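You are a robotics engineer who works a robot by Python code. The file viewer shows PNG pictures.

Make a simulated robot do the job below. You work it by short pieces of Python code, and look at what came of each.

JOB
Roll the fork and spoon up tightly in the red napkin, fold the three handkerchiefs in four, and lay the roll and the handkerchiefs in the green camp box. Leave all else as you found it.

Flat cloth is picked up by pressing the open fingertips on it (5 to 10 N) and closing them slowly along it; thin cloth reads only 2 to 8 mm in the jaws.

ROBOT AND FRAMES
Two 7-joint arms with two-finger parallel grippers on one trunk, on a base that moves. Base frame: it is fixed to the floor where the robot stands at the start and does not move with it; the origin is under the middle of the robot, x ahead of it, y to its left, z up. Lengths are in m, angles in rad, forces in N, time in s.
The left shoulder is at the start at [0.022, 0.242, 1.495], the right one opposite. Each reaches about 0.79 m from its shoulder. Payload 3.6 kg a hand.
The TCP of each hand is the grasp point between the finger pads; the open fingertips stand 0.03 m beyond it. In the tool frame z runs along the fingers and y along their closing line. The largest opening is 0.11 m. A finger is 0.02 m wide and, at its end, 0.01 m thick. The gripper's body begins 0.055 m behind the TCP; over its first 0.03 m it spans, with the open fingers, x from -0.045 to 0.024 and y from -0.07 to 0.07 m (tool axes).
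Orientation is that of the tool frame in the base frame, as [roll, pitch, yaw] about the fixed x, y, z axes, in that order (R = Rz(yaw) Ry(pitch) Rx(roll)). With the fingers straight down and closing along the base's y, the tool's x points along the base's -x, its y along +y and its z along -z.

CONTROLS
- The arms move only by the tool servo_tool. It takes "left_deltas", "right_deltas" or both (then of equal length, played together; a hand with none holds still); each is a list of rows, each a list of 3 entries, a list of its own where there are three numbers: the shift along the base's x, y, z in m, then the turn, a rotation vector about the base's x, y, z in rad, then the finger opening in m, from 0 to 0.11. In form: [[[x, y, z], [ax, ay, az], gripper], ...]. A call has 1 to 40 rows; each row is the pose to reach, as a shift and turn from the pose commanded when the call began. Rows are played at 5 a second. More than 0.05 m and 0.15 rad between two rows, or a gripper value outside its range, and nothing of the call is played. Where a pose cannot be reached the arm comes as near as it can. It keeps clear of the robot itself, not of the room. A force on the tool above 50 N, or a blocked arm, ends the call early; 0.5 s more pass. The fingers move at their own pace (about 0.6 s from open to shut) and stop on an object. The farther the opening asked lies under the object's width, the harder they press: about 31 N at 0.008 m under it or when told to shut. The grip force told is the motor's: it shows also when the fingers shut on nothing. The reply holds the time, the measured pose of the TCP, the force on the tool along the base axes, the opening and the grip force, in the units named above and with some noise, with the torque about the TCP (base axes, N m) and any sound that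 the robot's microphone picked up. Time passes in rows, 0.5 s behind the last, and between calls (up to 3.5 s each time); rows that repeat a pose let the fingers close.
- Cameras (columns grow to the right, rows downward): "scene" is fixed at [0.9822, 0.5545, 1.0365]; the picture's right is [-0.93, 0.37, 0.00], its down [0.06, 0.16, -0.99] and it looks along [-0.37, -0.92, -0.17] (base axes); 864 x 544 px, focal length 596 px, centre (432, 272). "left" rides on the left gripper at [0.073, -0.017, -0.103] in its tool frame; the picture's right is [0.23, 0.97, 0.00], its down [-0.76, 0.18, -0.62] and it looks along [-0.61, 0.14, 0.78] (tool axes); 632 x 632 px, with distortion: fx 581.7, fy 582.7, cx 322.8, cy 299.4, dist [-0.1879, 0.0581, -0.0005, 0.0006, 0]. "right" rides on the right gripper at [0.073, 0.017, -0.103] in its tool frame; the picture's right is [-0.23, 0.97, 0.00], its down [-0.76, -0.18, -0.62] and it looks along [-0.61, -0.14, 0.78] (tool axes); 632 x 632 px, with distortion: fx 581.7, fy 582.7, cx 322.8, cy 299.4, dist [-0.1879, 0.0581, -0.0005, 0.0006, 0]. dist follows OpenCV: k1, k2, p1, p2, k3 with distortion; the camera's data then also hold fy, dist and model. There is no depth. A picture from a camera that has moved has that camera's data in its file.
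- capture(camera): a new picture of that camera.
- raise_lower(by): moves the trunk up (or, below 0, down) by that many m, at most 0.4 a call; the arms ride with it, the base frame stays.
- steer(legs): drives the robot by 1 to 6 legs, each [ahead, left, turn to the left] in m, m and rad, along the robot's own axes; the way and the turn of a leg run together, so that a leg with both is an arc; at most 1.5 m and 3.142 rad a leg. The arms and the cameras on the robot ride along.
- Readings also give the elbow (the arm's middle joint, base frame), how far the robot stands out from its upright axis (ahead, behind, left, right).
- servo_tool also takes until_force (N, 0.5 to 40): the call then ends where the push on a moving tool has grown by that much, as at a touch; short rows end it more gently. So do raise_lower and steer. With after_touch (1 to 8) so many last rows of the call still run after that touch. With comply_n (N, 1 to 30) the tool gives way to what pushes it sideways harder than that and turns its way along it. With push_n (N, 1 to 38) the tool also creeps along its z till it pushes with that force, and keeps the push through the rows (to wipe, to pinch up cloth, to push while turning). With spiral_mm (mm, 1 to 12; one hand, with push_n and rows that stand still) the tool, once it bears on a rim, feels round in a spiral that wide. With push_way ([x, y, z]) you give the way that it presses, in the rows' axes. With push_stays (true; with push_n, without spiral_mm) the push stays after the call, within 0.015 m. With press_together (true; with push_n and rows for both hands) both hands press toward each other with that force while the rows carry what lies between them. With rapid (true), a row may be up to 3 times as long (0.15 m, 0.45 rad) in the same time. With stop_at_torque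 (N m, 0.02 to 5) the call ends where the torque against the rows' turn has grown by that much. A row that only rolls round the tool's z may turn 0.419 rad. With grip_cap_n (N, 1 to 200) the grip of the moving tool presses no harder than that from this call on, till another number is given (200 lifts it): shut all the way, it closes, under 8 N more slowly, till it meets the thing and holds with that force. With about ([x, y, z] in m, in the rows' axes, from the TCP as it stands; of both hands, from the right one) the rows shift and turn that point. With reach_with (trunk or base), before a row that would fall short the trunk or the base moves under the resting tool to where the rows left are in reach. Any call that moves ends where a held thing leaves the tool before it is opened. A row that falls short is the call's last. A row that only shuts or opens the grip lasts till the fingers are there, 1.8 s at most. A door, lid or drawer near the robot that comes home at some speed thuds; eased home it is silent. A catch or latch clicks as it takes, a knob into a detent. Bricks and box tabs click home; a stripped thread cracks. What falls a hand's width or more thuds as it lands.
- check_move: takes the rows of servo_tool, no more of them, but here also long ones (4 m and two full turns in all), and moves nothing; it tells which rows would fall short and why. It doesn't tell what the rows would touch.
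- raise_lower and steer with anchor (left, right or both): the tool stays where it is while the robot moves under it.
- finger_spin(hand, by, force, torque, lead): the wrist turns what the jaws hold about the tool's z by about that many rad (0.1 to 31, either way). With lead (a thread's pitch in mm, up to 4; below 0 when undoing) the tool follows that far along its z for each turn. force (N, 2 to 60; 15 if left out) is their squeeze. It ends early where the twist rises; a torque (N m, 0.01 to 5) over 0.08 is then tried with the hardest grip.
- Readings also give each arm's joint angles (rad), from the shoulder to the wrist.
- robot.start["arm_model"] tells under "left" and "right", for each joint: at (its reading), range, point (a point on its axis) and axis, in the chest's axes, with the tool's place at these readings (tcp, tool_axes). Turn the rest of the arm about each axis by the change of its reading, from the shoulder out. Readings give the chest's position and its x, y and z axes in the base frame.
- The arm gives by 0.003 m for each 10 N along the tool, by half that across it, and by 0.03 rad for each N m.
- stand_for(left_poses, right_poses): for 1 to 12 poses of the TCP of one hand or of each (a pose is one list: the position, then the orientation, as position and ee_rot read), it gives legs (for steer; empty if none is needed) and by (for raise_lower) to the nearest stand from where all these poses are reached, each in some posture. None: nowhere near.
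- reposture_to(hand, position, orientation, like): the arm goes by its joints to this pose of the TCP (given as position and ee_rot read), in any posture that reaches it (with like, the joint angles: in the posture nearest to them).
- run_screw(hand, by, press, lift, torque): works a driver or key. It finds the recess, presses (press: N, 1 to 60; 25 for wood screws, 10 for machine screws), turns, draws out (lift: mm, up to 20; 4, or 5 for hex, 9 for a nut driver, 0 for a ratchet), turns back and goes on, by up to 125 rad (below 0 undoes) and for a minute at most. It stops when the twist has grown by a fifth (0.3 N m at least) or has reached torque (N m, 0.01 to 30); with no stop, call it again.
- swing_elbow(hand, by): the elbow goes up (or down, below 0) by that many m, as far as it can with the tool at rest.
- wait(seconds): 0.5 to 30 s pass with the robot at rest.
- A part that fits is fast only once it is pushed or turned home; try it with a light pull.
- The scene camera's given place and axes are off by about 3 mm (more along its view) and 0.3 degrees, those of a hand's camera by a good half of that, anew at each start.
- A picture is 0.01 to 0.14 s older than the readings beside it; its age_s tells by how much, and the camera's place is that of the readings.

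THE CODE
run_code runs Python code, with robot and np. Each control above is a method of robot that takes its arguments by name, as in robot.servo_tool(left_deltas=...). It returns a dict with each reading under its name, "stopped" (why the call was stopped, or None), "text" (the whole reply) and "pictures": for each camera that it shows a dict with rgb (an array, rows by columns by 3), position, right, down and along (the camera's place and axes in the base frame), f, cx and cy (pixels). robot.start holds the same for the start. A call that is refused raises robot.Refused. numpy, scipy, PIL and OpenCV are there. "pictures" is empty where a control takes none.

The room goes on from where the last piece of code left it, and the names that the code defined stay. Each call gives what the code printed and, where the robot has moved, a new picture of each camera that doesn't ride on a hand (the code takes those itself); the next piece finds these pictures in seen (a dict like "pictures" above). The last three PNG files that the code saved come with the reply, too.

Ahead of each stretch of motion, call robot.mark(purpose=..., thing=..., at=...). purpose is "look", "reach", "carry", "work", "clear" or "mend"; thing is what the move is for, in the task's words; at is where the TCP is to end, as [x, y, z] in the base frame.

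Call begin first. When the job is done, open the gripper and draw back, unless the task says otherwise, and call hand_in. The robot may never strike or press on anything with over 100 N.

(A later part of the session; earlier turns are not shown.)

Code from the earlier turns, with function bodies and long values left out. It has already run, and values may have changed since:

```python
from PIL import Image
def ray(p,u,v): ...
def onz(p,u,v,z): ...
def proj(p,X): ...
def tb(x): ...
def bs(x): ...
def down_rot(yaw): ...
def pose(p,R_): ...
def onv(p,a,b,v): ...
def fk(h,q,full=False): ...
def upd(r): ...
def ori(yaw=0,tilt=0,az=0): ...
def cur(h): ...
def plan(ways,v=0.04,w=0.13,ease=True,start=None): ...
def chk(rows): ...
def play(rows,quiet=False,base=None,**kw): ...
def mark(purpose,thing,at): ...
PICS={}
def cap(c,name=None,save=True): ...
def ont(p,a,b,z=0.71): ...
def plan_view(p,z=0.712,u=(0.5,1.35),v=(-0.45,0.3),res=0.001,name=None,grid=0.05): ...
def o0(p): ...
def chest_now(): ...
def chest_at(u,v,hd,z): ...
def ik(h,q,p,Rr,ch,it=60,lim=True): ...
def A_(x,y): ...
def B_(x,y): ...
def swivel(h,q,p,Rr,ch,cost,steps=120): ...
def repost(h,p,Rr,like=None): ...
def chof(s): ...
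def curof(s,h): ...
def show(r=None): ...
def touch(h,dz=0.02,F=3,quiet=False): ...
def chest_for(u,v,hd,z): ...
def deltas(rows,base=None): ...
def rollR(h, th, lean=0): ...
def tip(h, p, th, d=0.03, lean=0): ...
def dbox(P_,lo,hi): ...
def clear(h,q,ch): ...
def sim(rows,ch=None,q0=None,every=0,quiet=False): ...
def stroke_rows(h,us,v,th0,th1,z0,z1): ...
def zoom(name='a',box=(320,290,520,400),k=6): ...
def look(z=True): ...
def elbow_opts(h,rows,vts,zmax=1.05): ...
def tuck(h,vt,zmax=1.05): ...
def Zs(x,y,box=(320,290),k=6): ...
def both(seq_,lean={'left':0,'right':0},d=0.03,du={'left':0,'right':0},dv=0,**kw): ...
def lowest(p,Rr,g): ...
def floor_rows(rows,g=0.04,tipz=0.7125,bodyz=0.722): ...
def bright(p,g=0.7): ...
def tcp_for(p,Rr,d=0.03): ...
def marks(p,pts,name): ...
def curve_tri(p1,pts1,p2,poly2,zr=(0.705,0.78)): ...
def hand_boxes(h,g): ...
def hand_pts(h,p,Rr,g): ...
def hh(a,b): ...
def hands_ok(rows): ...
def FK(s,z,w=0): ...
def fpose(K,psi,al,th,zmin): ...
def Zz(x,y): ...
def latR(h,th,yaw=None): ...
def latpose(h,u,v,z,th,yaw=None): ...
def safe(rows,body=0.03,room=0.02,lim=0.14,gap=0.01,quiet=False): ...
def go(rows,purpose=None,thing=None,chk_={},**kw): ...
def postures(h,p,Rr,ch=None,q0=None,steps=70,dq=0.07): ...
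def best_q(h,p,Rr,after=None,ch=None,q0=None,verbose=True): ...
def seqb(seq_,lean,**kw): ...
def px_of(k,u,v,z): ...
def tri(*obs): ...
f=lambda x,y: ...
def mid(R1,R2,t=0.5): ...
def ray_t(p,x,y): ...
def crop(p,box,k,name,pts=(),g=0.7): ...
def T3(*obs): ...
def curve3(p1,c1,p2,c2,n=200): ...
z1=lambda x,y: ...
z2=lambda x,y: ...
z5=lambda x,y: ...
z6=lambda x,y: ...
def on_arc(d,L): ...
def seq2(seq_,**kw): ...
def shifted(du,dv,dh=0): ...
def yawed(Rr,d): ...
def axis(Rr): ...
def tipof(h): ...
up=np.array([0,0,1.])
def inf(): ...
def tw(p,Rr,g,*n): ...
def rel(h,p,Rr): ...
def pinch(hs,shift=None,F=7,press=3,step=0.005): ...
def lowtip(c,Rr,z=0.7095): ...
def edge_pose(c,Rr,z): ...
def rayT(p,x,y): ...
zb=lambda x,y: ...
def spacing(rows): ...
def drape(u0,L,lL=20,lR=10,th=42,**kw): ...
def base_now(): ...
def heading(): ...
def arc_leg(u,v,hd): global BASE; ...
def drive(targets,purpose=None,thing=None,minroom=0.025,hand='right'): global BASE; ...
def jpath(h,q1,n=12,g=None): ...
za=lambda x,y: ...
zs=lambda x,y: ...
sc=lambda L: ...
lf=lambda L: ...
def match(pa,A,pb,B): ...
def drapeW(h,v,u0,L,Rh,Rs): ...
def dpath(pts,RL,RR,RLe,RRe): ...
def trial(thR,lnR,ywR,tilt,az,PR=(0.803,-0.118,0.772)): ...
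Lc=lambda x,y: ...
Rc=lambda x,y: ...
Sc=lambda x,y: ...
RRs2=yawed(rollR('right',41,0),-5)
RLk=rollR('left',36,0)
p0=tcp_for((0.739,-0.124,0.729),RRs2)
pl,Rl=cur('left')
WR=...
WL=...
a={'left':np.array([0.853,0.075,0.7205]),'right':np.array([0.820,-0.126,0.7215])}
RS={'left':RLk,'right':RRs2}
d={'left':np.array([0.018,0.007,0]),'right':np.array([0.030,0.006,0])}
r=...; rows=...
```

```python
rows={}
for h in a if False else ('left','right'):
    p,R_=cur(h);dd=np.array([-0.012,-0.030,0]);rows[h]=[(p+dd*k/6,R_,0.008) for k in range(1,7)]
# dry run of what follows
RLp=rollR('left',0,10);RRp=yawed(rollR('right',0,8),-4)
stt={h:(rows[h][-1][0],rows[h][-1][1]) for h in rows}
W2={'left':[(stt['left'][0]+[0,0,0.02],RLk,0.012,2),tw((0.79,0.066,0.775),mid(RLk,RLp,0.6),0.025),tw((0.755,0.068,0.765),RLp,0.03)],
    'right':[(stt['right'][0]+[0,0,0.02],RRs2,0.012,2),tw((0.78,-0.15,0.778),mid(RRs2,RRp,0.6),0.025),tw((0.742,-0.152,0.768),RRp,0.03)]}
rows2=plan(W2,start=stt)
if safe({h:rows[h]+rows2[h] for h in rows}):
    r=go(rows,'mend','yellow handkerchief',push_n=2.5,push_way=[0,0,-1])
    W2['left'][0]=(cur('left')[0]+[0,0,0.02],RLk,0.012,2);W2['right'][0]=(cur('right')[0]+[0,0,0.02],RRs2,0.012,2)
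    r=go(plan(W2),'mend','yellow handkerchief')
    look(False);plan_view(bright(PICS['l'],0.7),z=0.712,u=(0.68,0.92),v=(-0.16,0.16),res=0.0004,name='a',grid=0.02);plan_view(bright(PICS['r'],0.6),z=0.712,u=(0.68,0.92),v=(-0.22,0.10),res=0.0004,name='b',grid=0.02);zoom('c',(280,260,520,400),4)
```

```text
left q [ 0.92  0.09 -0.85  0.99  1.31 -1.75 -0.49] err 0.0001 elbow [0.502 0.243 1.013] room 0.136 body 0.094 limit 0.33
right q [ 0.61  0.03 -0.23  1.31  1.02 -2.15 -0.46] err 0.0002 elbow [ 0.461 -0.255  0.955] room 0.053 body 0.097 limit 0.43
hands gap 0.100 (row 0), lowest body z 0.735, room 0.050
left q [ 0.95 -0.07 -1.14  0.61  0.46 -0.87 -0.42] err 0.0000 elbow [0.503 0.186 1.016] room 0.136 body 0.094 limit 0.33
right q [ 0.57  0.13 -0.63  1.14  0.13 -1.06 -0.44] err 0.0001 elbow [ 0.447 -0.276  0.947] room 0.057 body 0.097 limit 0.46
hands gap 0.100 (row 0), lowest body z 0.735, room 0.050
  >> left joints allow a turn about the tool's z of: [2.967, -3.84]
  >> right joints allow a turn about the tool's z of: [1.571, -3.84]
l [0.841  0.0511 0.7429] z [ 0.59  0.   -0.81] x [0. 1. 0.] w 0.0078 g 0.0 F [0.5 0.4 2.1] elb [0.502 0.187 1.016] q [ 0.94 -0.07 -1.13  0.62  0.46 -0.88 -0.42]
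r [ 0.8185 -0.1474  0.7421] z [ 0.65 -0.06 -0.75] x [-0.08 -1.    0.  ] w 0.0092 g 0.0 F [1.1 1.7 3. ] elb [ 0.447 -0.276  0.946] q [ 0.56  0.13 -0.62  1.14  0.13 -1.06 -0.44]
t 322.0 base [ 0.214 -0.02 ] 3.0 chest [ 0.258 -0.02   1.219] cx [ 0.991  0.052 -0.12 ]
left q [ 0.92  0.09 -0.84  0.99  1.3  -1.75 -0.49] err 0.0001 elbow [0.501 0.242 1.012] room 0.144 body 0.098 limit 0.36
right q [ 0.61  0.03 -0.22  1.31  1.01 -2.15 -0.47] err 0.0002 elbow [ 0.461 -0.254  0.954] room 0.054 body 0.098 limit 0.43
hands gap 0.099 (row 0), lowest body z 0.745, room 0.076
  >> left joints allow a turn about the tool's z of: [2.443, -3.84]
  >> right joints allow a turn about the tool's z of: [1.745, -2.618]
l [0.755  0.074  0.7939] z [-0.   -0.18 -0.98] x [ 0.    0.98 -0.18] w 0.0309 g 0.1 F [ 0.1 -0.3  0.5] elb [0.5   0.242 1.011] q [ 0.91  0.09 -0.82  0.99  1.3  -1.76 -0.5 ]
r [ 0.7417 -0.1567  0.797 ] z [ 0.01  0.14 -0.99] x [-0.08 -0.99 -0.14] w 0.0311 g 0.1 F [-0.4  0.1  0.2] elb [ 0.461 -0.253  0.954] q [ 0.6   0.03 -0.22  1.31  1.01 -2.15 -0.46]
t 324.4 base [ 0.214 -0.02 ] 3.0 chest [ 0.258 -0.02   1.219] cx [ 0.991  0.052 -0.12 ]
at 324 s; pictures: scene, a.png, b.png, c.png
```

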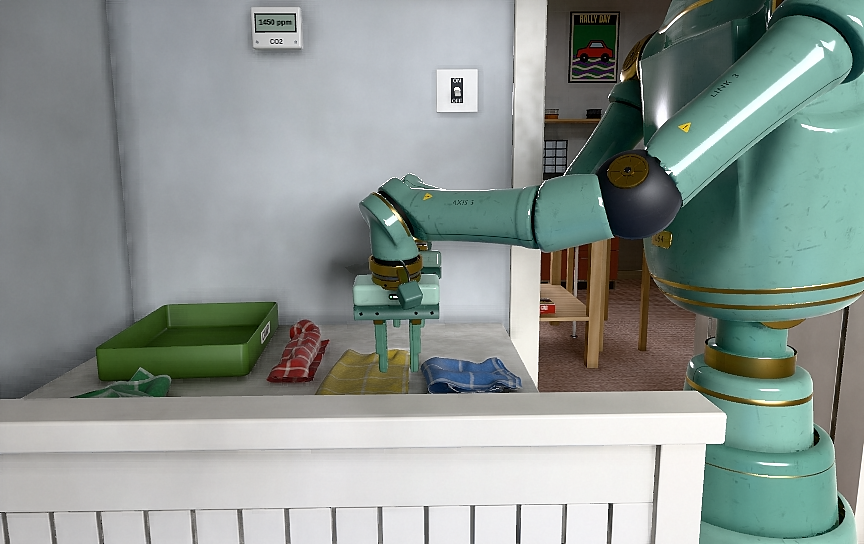

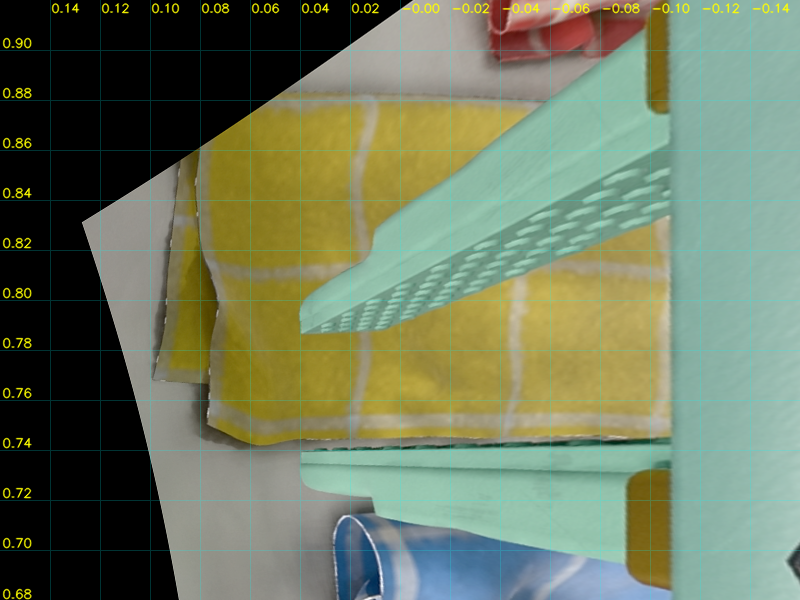

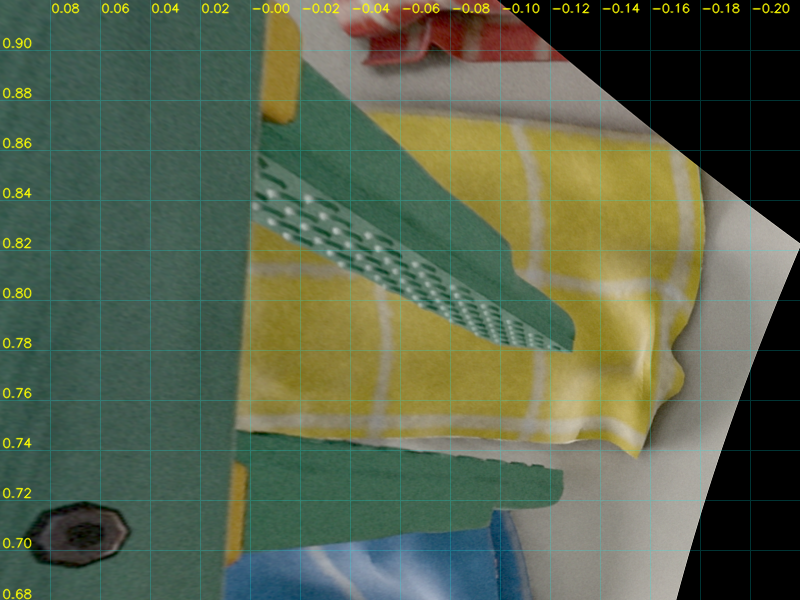

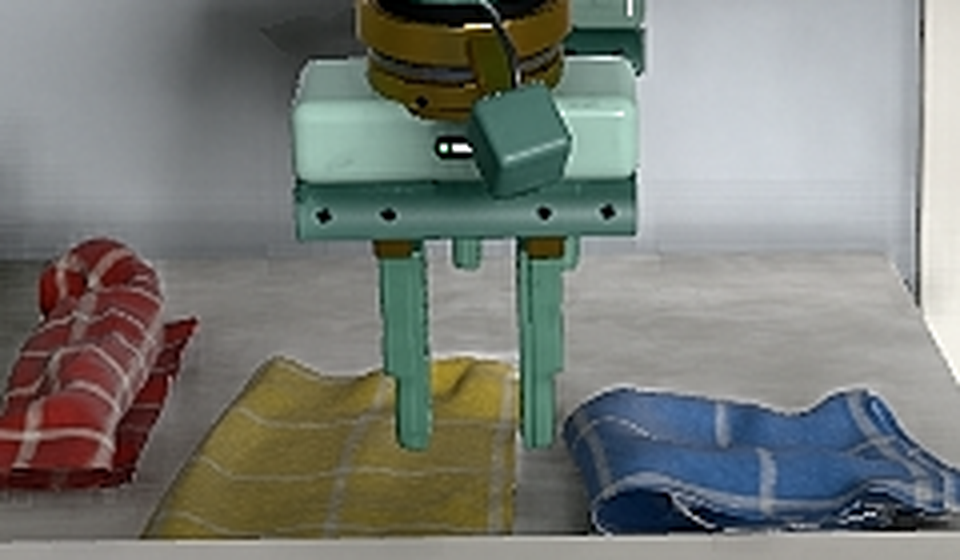

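```python
W={'left':[(edge_pose((0.7475,0.075),RLp,0.7125),RLp,0.026,4)],'right':[(edge_pose((0.7415,-0.155),RRp,0.7125),RRp,0.026,4)]}
r=go(plan(W),'mend','yellow handkerchief')
if r:
    cap('left','pl');cap('right','pr')
    r=pinch(['left','right'],shift={'left':[0.008,0,0],'right':[0.008,0,0]},F=6,press=2)
    look(False);zoom('c',(280,260,520,400),4)
```

```text
left q [ 0.89  0.04 -0.85  0.82  1.2  -1.57 -0.63] err 0.0000 elbow [0.496 0.225 1.005] room 0.134 body 0.112 limit 0.44
right q [ 0.61  0.04 -0.29  1.12  0.9  -1.87 -0.61] err 0.0000 elbow [ 0.463 -0.256  0.955] room 0.076 body 0.098 limit 0.44
hands gap 0.144 (row 3), lowest body z 0.793, room 0.047
  >> left joints allow a turn about the tool's z of: [2.269, -3.84]
  >> right joints allow a turn about the tool's z of: [2.269, -2.618]
l [0.7484 0.0711 0.7431] z [ 0.   -0.17 -0.99] x [-0.    0.99 -0.17] w 0.025 g 0.1 F [0.  0.  0.6] elb [0.495 0.226 1.005] q [ 0.88  0.04 -0.85  0.83  1.19 -1.57 -0.63]
r [ 0.7418 -0.1497  0.743 ] z [ 0.01  0.14 -0.99] x [-0.07 -0.99 -0.14] w 0.0252 g 0.1 F [-0.4 -0.   0.6] elb [ 0.463 -0.256  0.955] q [ 0.61  0.04 -0.3   1.13  0.9  -1.87 -0.61]
t 325.8 base [ 0.214 -0.02 ] 3.0 chest [ 0.259 -0.02   1.219] cx [ 0.991  0.052 -0.12 ]
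  >> left joints allow a turn about the tool's z of: [2.269, -3.84]
  >> right joints allow a turn about the tool's z of: [2.793, -2.443]
l [0.756  0.0702 0.7413] z [ 0.01 -0.17 -0.98] x [-0.    0.98 -0.17] w 0.0 g 11.8 F [ 0.2 -1.1  5.8] elb [0.502 0.217 1.012] q [ 0.92  0.01 -0.85  0.74  1.19 -1.52 -0.68]
r [ 0.7496 -0.15    0.7414] z [ 0.01  0.13 -0.99] x [-0.07 -0.99 -0.13] w 0.0017 g 23.3 F [-2.   0.1  6. ] elb [ 0.471 -0.255  0.961] q [ 0.65  0.04 -0.31  1.07  0.88 -1.83 -0.63]
t 332.2 base [ 0.214 -0.02 ] 3.0 chest [ 0.258 -0.02   1.219] cx [ 0.991  0.052 -0.12 ]
at 332 s; pictures: scene, l.png, r.png, c.png
```

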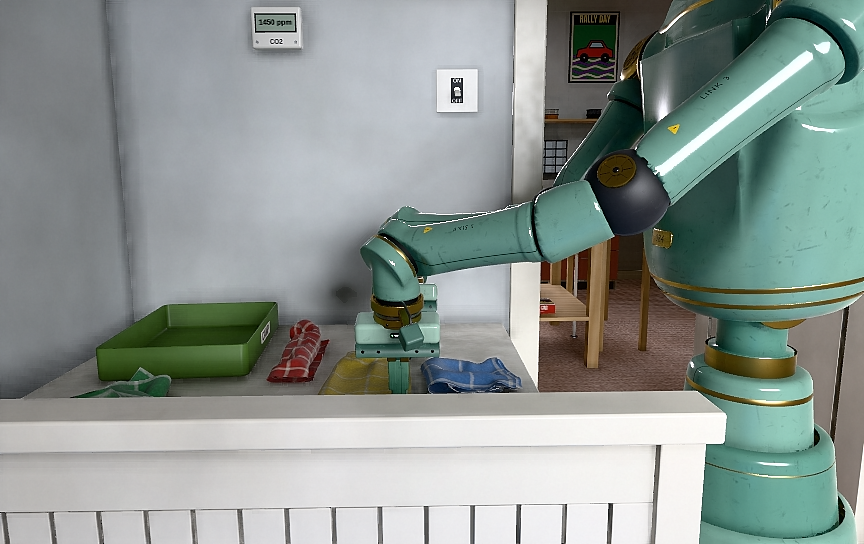

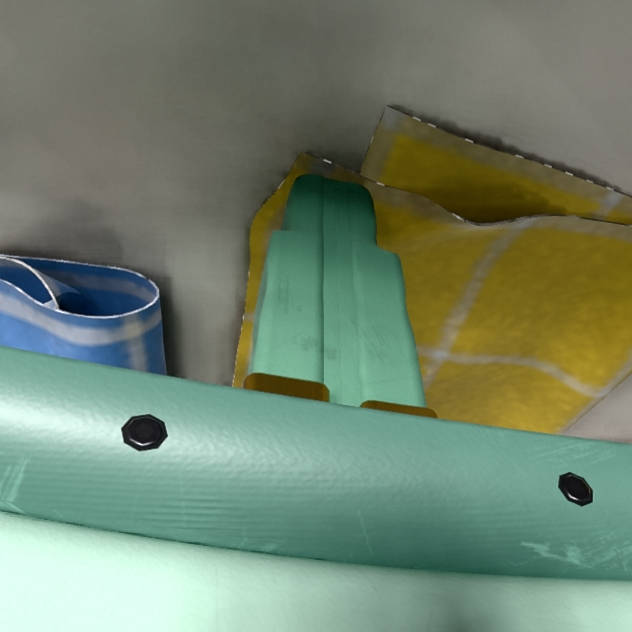

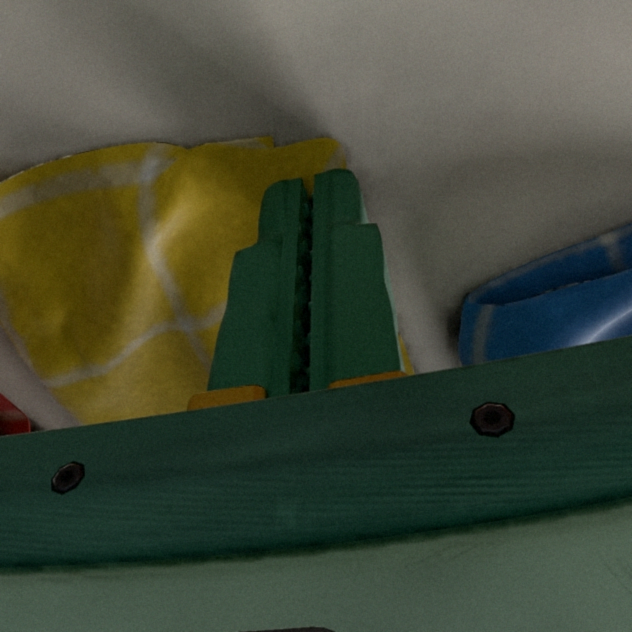

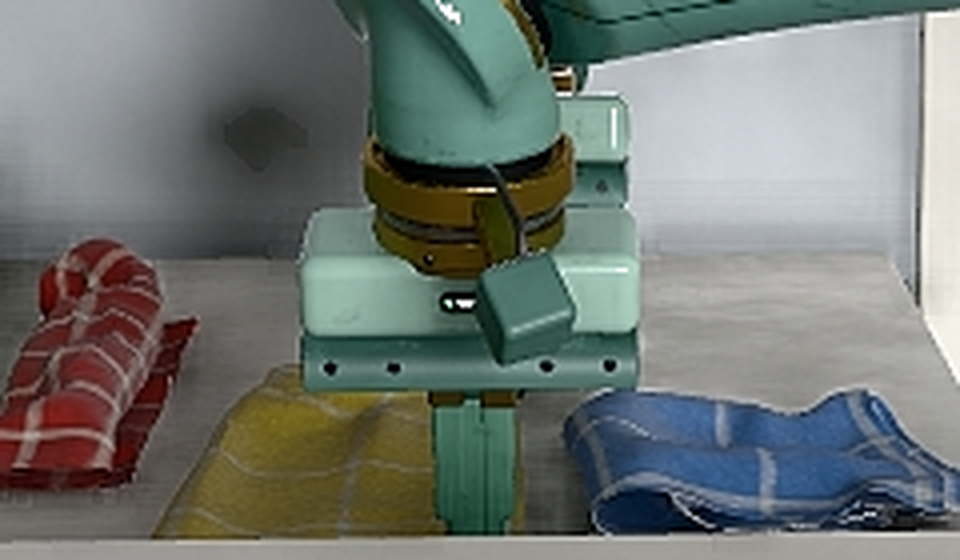

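```python
pl,_=cur('left')
W={'left':[(pl+[0.002,0,0.007],RLp,0.012,2),(edge_pose((0.7655,0.075),RLp,0.718),RLp,0.02,2),(edge_pose((0.7655,0.075),RLp,0.7125),RLp,0.02,1)]}
r=go(plan(W),'mend','yellow handkerchief')
if r:
    r=pinch(['left'],shift={'left':[0.006,0,0]},F=7,press=2,step=0.006)
    look(False)
```

```text
left q [ 0.96 -0.03 -0.84  0.62  1.19 -1.49 -0.74] err 0.0002 elbow [0.511 0.205 1.024] room 0.140 body 0.107 limit 0.37
hands gap 0.144 (row 0), lowest body z 0.793, room 0.047
  >> left joints allow a turn about the tool's z of: [2.269, -3.84]
l [0.7656 0.0708 0.7419] z [ 0.   -0.17 -0.98] x [ 0.    0.98 -0.17] w 0.0199 g 0.1 F [-0.5 -0.3  2.7] elb [0.511 0.204 1.024] q [ 0.96 -0.03 -0.84  0.61  1.19 -1.48 -0.75]
r [ 0.7495 -0.15    0.7415] z [ 0.01  0.13 -0.99] x [-0.07 -0.99 -0.13] w 0.0017 g 23.3 F [-0.2  0.2  3.4] elb [ 0.47  -0.256  0.96 ] q [ 0.64  0.04 -0.31  1.07  0.88 -1.83 -0.63]
t 333.6 base [ 0.214 -0.02 ] 3.0 chest [ 0.258 -0.02   1.219] cx [ 0.991  0.052 -0.12 ]
  >> left joints allow a turn about the tool's z of: [2.094, -3.84]
l [0.7714 0.0704 0.7416] z [-0.   -0.17 -0.98] x [ 0.    0.98 -0.17] w 0.0 g 23.9 F [-1.7 -0.2  6.9] elb [0.518 0.194 1.034] q [ 1.   -0.07 -0.83  0.51  1.19 -1.44 -0.81]
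r [ 0.7493 -0.15    0.7415] z [ 0.02  0.13 -0.99] x [-0.07 -0.99 -0.13] w 0.0017 g 23.4 F [-0.1  0.3  3.6] elb [ 0.47  -0.256  0.96 ] q [ 0.64  0.04 -0.31  1.07  0.88 -1.83 -0.63]
t 334.9 base [ 0.214 -0.02 ] 3.0 chest [ 0.258 -0.02   1.219] cx [ 0.991  0.052 -0.12 ]
at 335 s; pictures: scene, l.png, r.png
```

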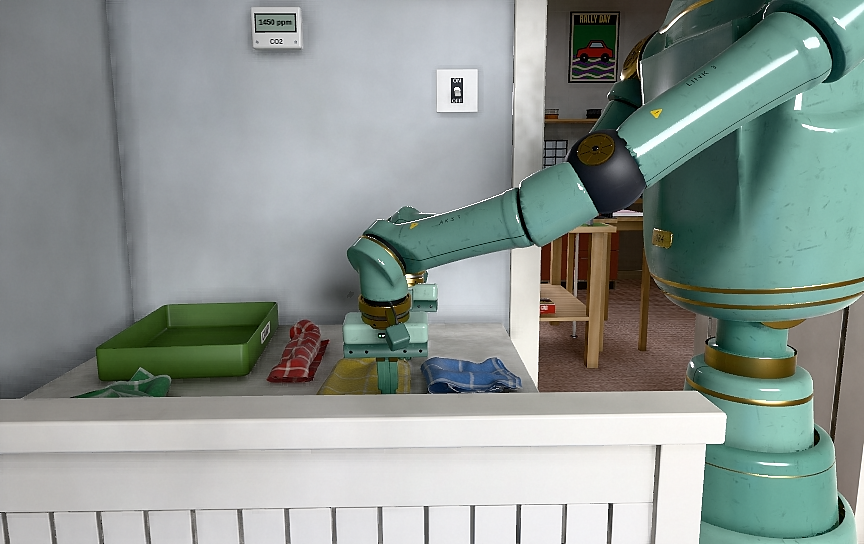

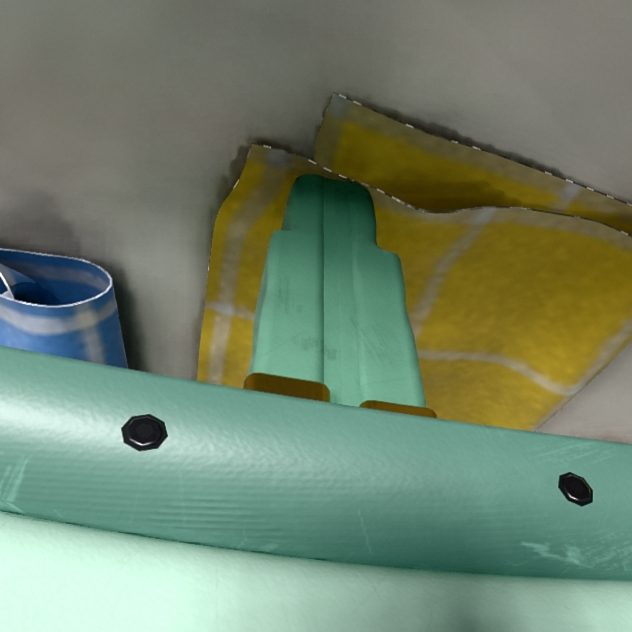

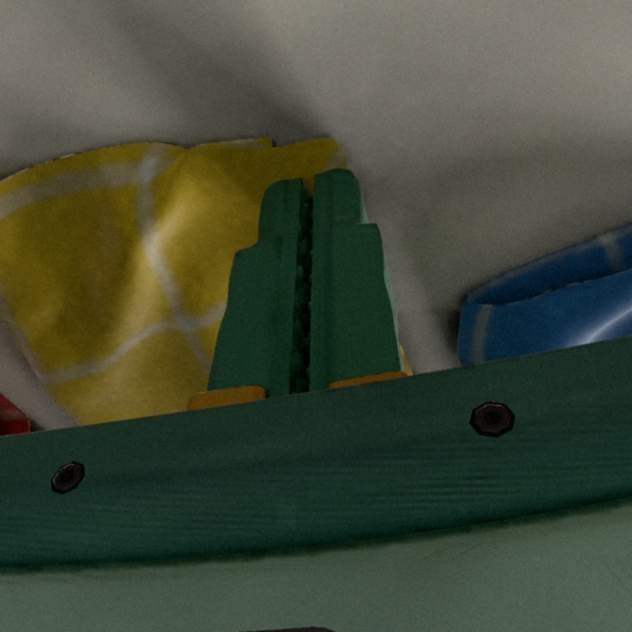

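```python
pl,_=cur('left');RLp=rollR('left',3,6)
W={'left':[(pl+[0.0,0,0.008],RLp,0.015,2),(edge_pose((0.7765,0.071),RLp,0.724),RLp,0.04,2),(edge_pose((0.7765,0.071),RLp,0.7135),RLp,0.04,2)]}
RLp=rollR('left',1,6);W['left']=[(p,RLp,g,n) for p,_,g,n in W['left']]
r=go(plan(W),'mend','yellow handkerchief')
if r:
    cap('left','pl')
    r=pinch(['left'],shift={'left':[0.0,0,0]},F=7,press=3,step=0.004)
    cap('left','l')
```

```text
left q [ 1.02 -0.11 -0.88  0.47  1.13 -1.43 -0.76] err 0.0001 elbow [0.52  0.18  1.041] room 0.148 body 0.097 limit 0.29
hands gap 0.135 (row 5), lowest body z 0.795, room 0.052
  >> left joints allow a turn about the tool's z of: [2.269, -3.84]
l [0.7744 0.0647 0.7417] z [ 0.01 -0.1  -1.  ] x [ 0.   1.  -0.1] w 0.0399 g 0.0 F [-0.  -0.4  0.7] elb [0.521 0.177 1.043] q [ 1.03 -0.12 -0.87  0.44  1.13 -1.43 -0.77]
r [ 0.7495 -0.1499  0.7415] z [ 0.01  0.13 -0.99] x [-0.07 -0.99 -0.13] w 0.0017 g 23.1 F [-0.7 -0.1  4.3] elb [ 0.47  -0.256  0.96 ] q [ 0.64  0.04 -0.31  1.07  0.88 -1.83 -0.63]
t 336.5 base [ 0.214 -0.02 ] 3.0 chest [ 0.258 -0.02   1.219] cx [ 0.991  0.052 -0.12 ]
  >> left joints allow a turn about the tool's z of: [2.094, -3.84]
l [0.7757 0.0639 0.7416] z [ 0.02 -0.1  -0.99] x [-0.    0.99 -0.1 ] w 0.002 g 23.2 F [-1.8 -0.3  7.5] elb [0.523 0.173 1.046] q [ 1.04 -0.13 -0.87  0.4   1.12 -1.4  -0.8 ]
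r [ 0.7492 -0.15    0.7415] z [ 0.02  0.13 -0.99] x [-0.07 -0.99 -0.13] w 0.0017 g 23.4 F [0.1 0.4 3.1] elb [ 0.47  -0.256  0.96 ] q [ 0.64  0.04 -0.31  1.07  0.88 -1.83 -0.63]
t 341.1 base [ 0.214 -0.02 ] 3.0 chest [ 0.257 -0.02   1.219] cx [ 0.991  0.052 -0.12 ]
at 341 s; pictures: scene, pl.png, l.png
```

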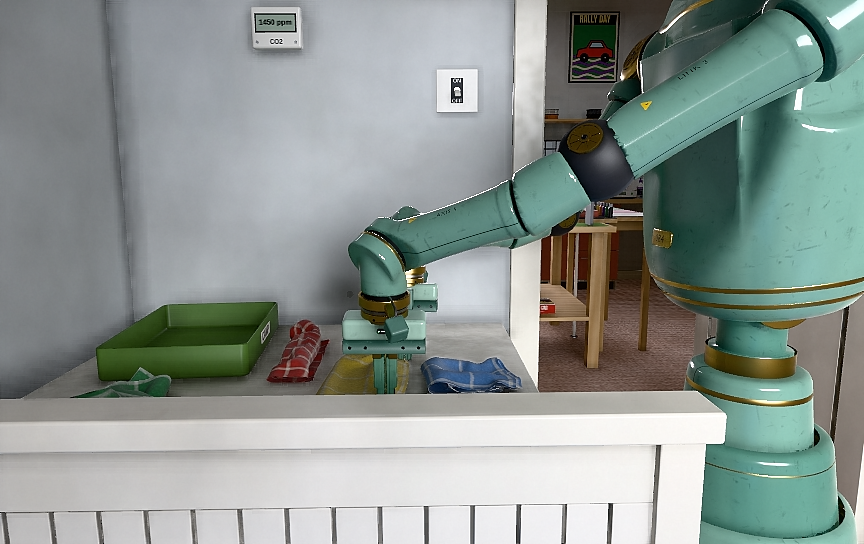

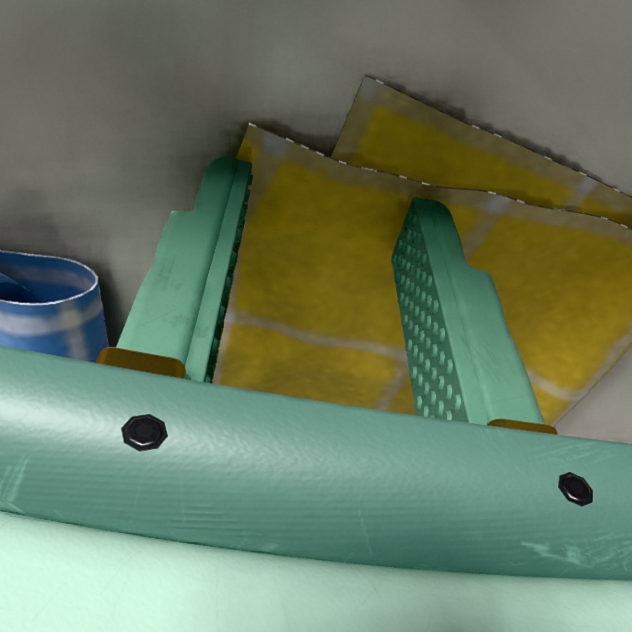

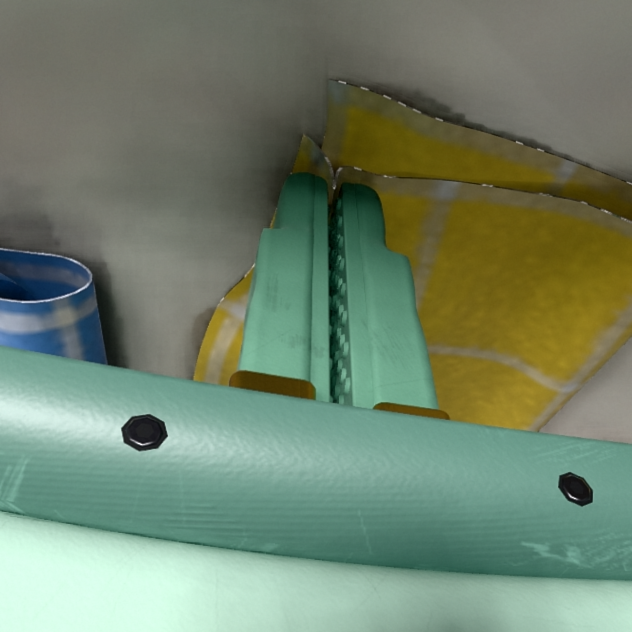

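```python
cap('right','r',save=False)
a=plan_view(bright(PICS['pl'],0.7),z=0.712,u=(0.72,0.90),v=(-0.02,0.13),res=0.0003,grid=0.02);b=plan_view(bright(PICS['l'],0.7),z=0.712,u=(0.72,0.90),v=(-0.02,0.13),res=0.0003,grid=0.02)
Image.fromarray(np.hstack([a,b])).save('a.png')
plan_view(bright(PICS['r'],0.6),z=0.712,u=(0.70,0.90),v=(-0.22,0.0),res=0.0003,name='b',grid=0.02);
```

```text
at 341 s; pictures: a.png, b.png
```

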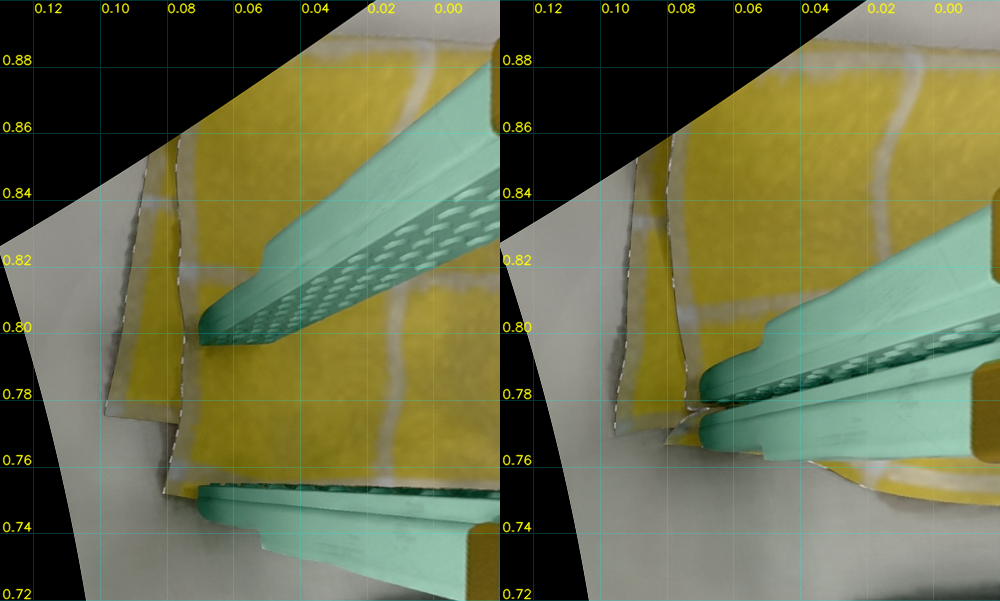

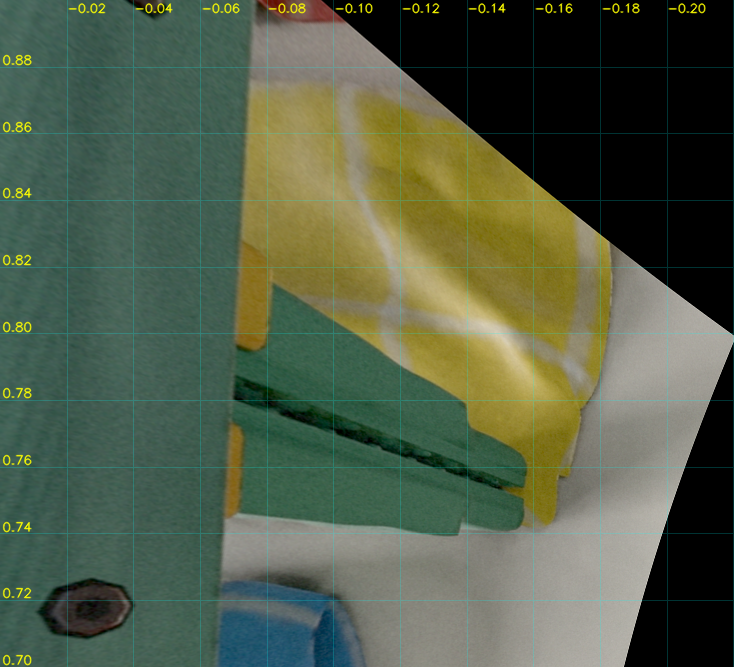

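```python
print(tipof('left'),tipof('right'))
RL2=rollR('left',38,6);RR2=yawed(rollR('right',36,2),-4)
W={'left':[tw((0.785,0.062,0.735),mid(RLp,RL2,0.2),0,2),tw((0.84,0.064,0.785),mid(RLp,RL2,0.8),0,4),tw((0.89,0.068,0.798),RL2,0,3),tw((0.903,0.07,0.786),RL2,0,2),tw((0.875,0.073,0.77),RL2,0,3),tw((0.828,0.076,0.748),RL2,0,4)],
   'right':[tw((0.758,-0.146,0.737),mid(RRp,RR2,0.2),0),tw((0.815,-0.145,0.792),mid(RRp,RR2,0.8),0),tw((0.866,-0.142,0.808),RR2,0),tw((0.879,-0.14,0.796),RR2,0),tw((0.85,-0.137,0.78),RR2,0),tw((0.802,-0.134,0.755),RR2,0)]}
rows=plan(W);print(spacing(rows))
r=go(rows,'mend','yellow handkerchief')
if r:
    look(False);plan_view(bright(PICS['l'],0.7),z=0.712,u=(0.70,0.94),v=(-0.06,0.16),res=0.0003,name='a',grid=0.02);plan_view(bright(PICS['r'],0.6),z=0.712,u=(0.70,0.94),v=(-0.22,0.0),res=0.0003,name='b',grid=0.02);zoom('c',(280,260,520,400),4)
```

```text
[0.77621543 0.06077527 0.71176885] [ 0.74969323 -0.14607834  0.7117658 ]
[0.209, 0.21, 0.21, 0.21, 0.21, 0.211, 0.211, 0.211, 0.212, 0.212, 0.212, 0.212, 0.212, 0.212, 0.212, 0.212, 0.212, 0.212]
left q [ 0.79  0.19 -1.01  1.14  0.51 -1.03 -0.45] err 0.0001 elbow [0.466 0.268 0.982] room 0.111 body 0.105 limit 0.36
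right q [ 0.48  0.14 -0.55  1.42  0.32 -1.34 -0.5 ] err 0.0001 elbow [ 0.424 -0.281  0.935] room 0.057 body 0.100 limit 0.45
hands gap 0.125 (row 8), lowest body z 0.768, room 0.041
  >> left joints allow a turn about the tool's z of: [3.665, -2.269]
  >> right joints allow a turn about the tool's z of: [1.222, -3.84]
l [0.8091 0.08   0.7679] z [ 0.61 -0.1  -0.79] x [ 0.07  0.99 -0.08] w 0.002 g 23.3 F [ 0.  -0.4  0.2] elb [0.465 0.267 0.98 ] q [ 0.78  0.19 -0.99  1.14  0.51 -1.03 -0.47]
r [ 0.7848 -0.1335  0.7775] z [ 0.58 -0.   -0.81] x [-0.04 -1.   -0.03] w 0.0015 g 23.6 F [ 0.4  1.3 -0.1] elb [ 0.424 -0.281  0.935] q [ 0.48  0.14 -0.55  1.42  0.33 -1.35 -0.52]
t 345.1 base [ 0.214 -0.02 ] 3.0 chest [ 0.259 -0.02   1.219] cx [ 0.991  0.052 -0.121]
at 345 s; pictures: scene, a.png, b.png, c.png
```

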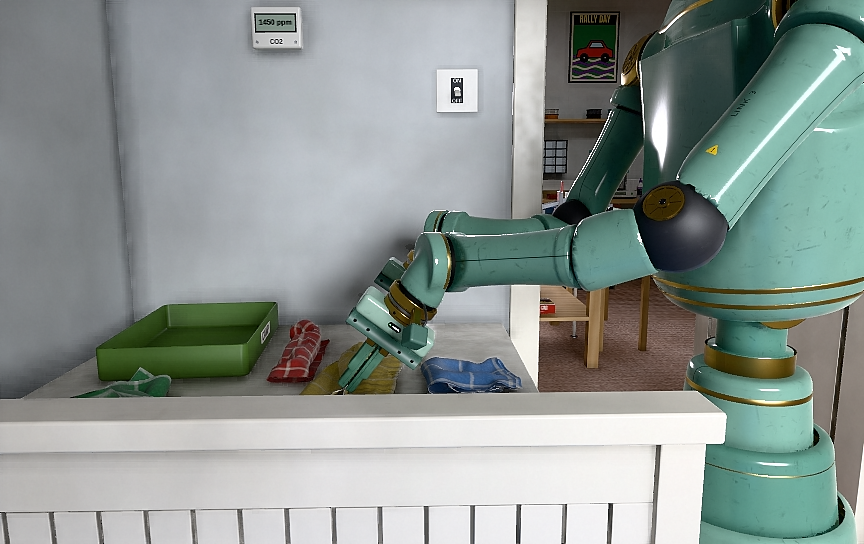

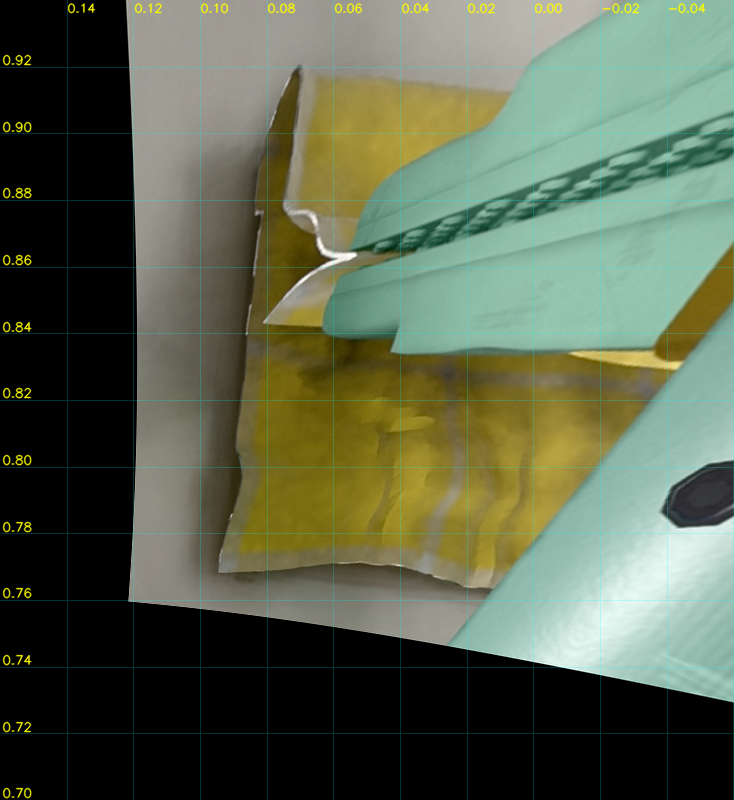

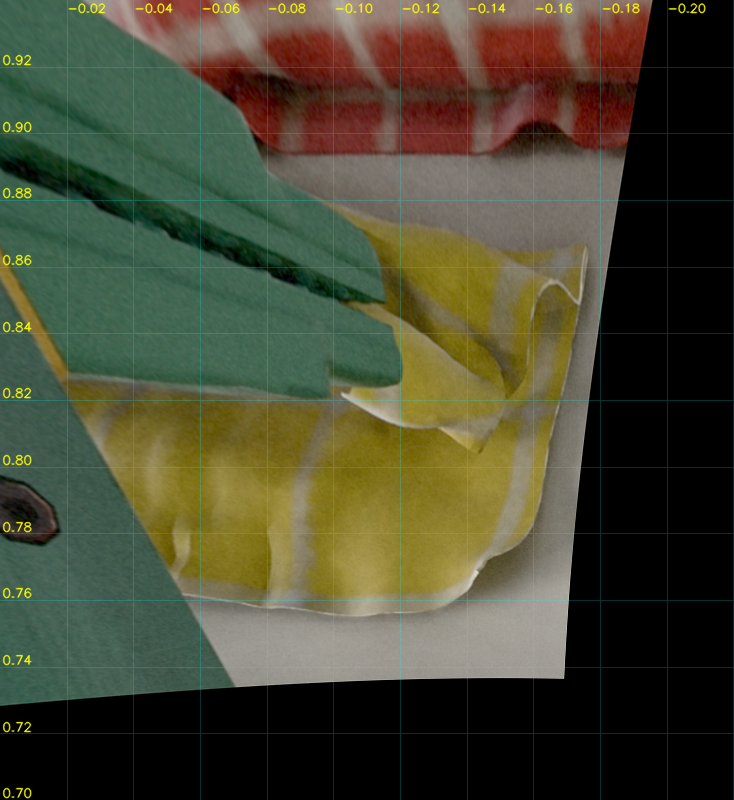

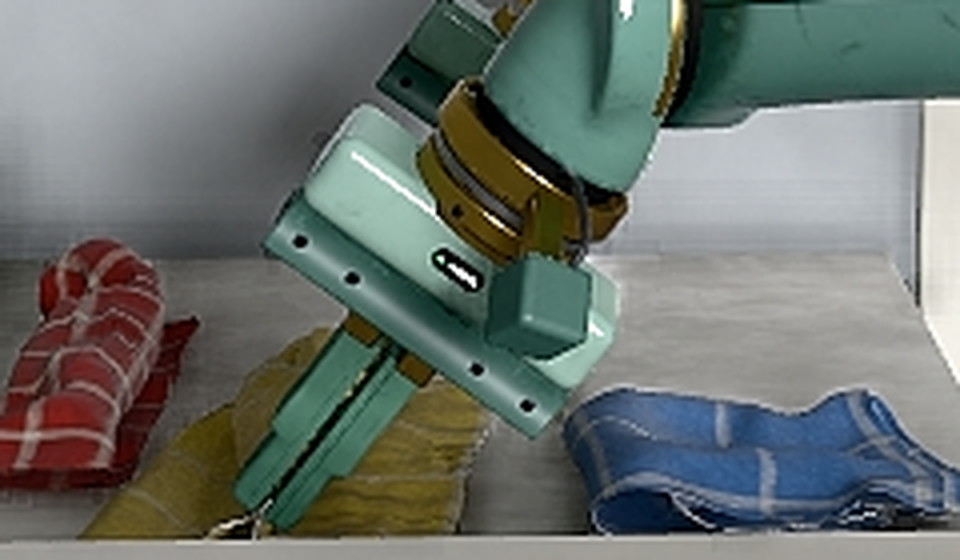

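```python
pL0=tcp_for((0.802,0.0765,0.7235),RL2);pR0=tcp_for((0.780,-0.135,0.7245),RR2)
def rel2(p,R_): return [(p+0.003*up,R_,0.016,2),(p+0.03*up-0.012*axis(R_),R_,0.024,3)]
W={'left':[tw((0.807,0.0765,0.733),RL2,0,2),(pL0,RL2,0,2)]+rel2(pL0,RL2)+[tw((0.77,0.07,0.79),RL2,0.026,2)],
   'right':[tw((0.784,-0.135,0.737),RR2,0,2),(pR0,RR2,0,2)]+rel2(pR0,RR2)+[tw((0.755,-0.12,0.795),RR2,0.026,2)]}
rows=plan(W)
r=go(rows,'mend','yellow handkerchief')
if r:
    look(False);plan_view(bright(PICS['l'],0.7),z=0.712,u=(0.70,0.94),v=(-0.1,0.16),res=0.0003,name='a',grid=0.02);plan_view(bright(PICS['r'],0.6),z=0.712,u=(0.70,0.94),v=(-0.22,0.04),res=0.0003,name='b',grid=0.02);zoom('c',(280,260,520,400),4)
```

```text
left q [ 0.65  0.29 -0.94  1.56  0.53 -1.35 -0.31] err 0.0001 elbow [0.43  0.297 0.961] room 0.092 body 0.124 limit 0.60
right q [ 0.35  0.11 -0.52  1.71  0.33 -1.59 -0.44] err 0.0001 elbow [ 0.388 -0.276  0.92 ] room 0.056 body 0.087 limit 0.51
hands gap 0.104 (row 10), lowest body z 0.743, room 0.036
  >> left joints allow a turn about the tool's z of: [3.84, -1.745]
  >> right joints allow a turn about the tool's z of: [0.698, -4.014]
l [0.7516 0.0735 0.8136] z [ 0.62 -0.1  -0.78] x [ 0.06  1.   -0.08] w 0.027 g 0.1 F [0.2 0.1 0.3] elb [0.43  0.297 0.962] q [ 0.65  0.29 -0.96  1.57  0.52 -1.35 -0.29]
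r [ 0.7375 -0.1205  0.8193] z [ 0.59 -0.01 -0.81] x [-0.05 -1.   -0.03] w 0.0243 g 0.0 F [ 0.4  0.6 -0.3] elb [ 0.387 -0.275  0.919] q [ 0.35  0.11 -0.52  1.71  0.32 -1.59 -0.44]
t 348.2 base [ 0.214 -0.02 ] 3.0 chest [ 0.259 -0.02   1.219] cx [ 0.991  0.052 -0.12 ]
at 348 s; pictures: scene, a.png, b.png, c.png
```

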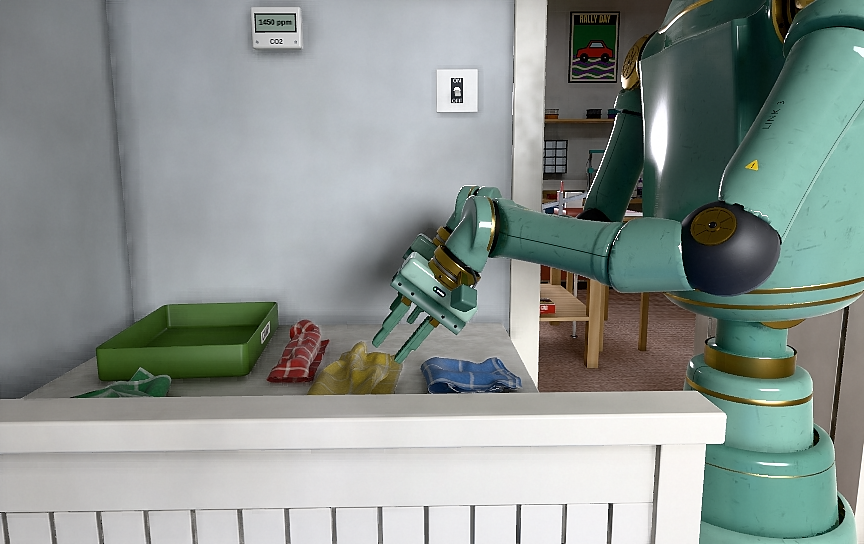

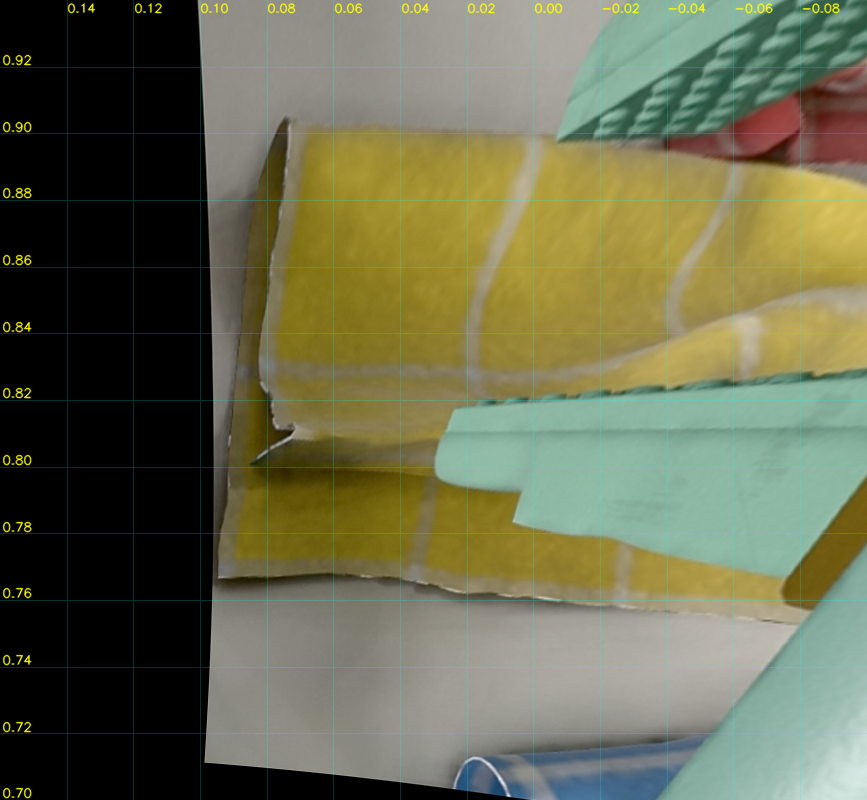

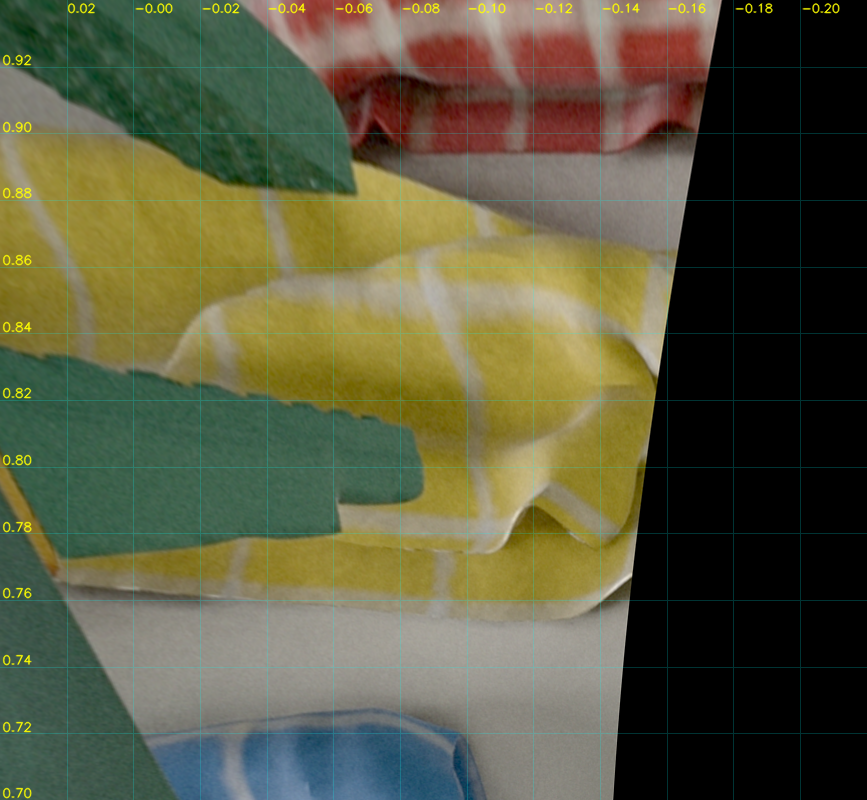

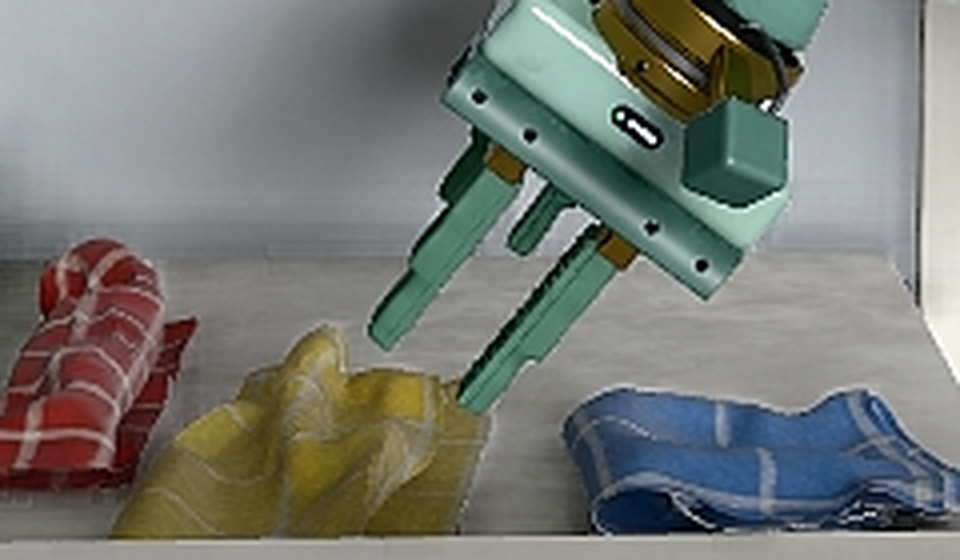

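```python
crop('l',(100,0,632,400),1.8,'a',g=0.8);crop('r',(100,0,632,400),1.8,'b',g=0.6);crop(PICS['sz'],(300,330,420,400),8,'c',g=0.8);
```

```text
at 348 s; pictures: a.png, b.png, c.png
```

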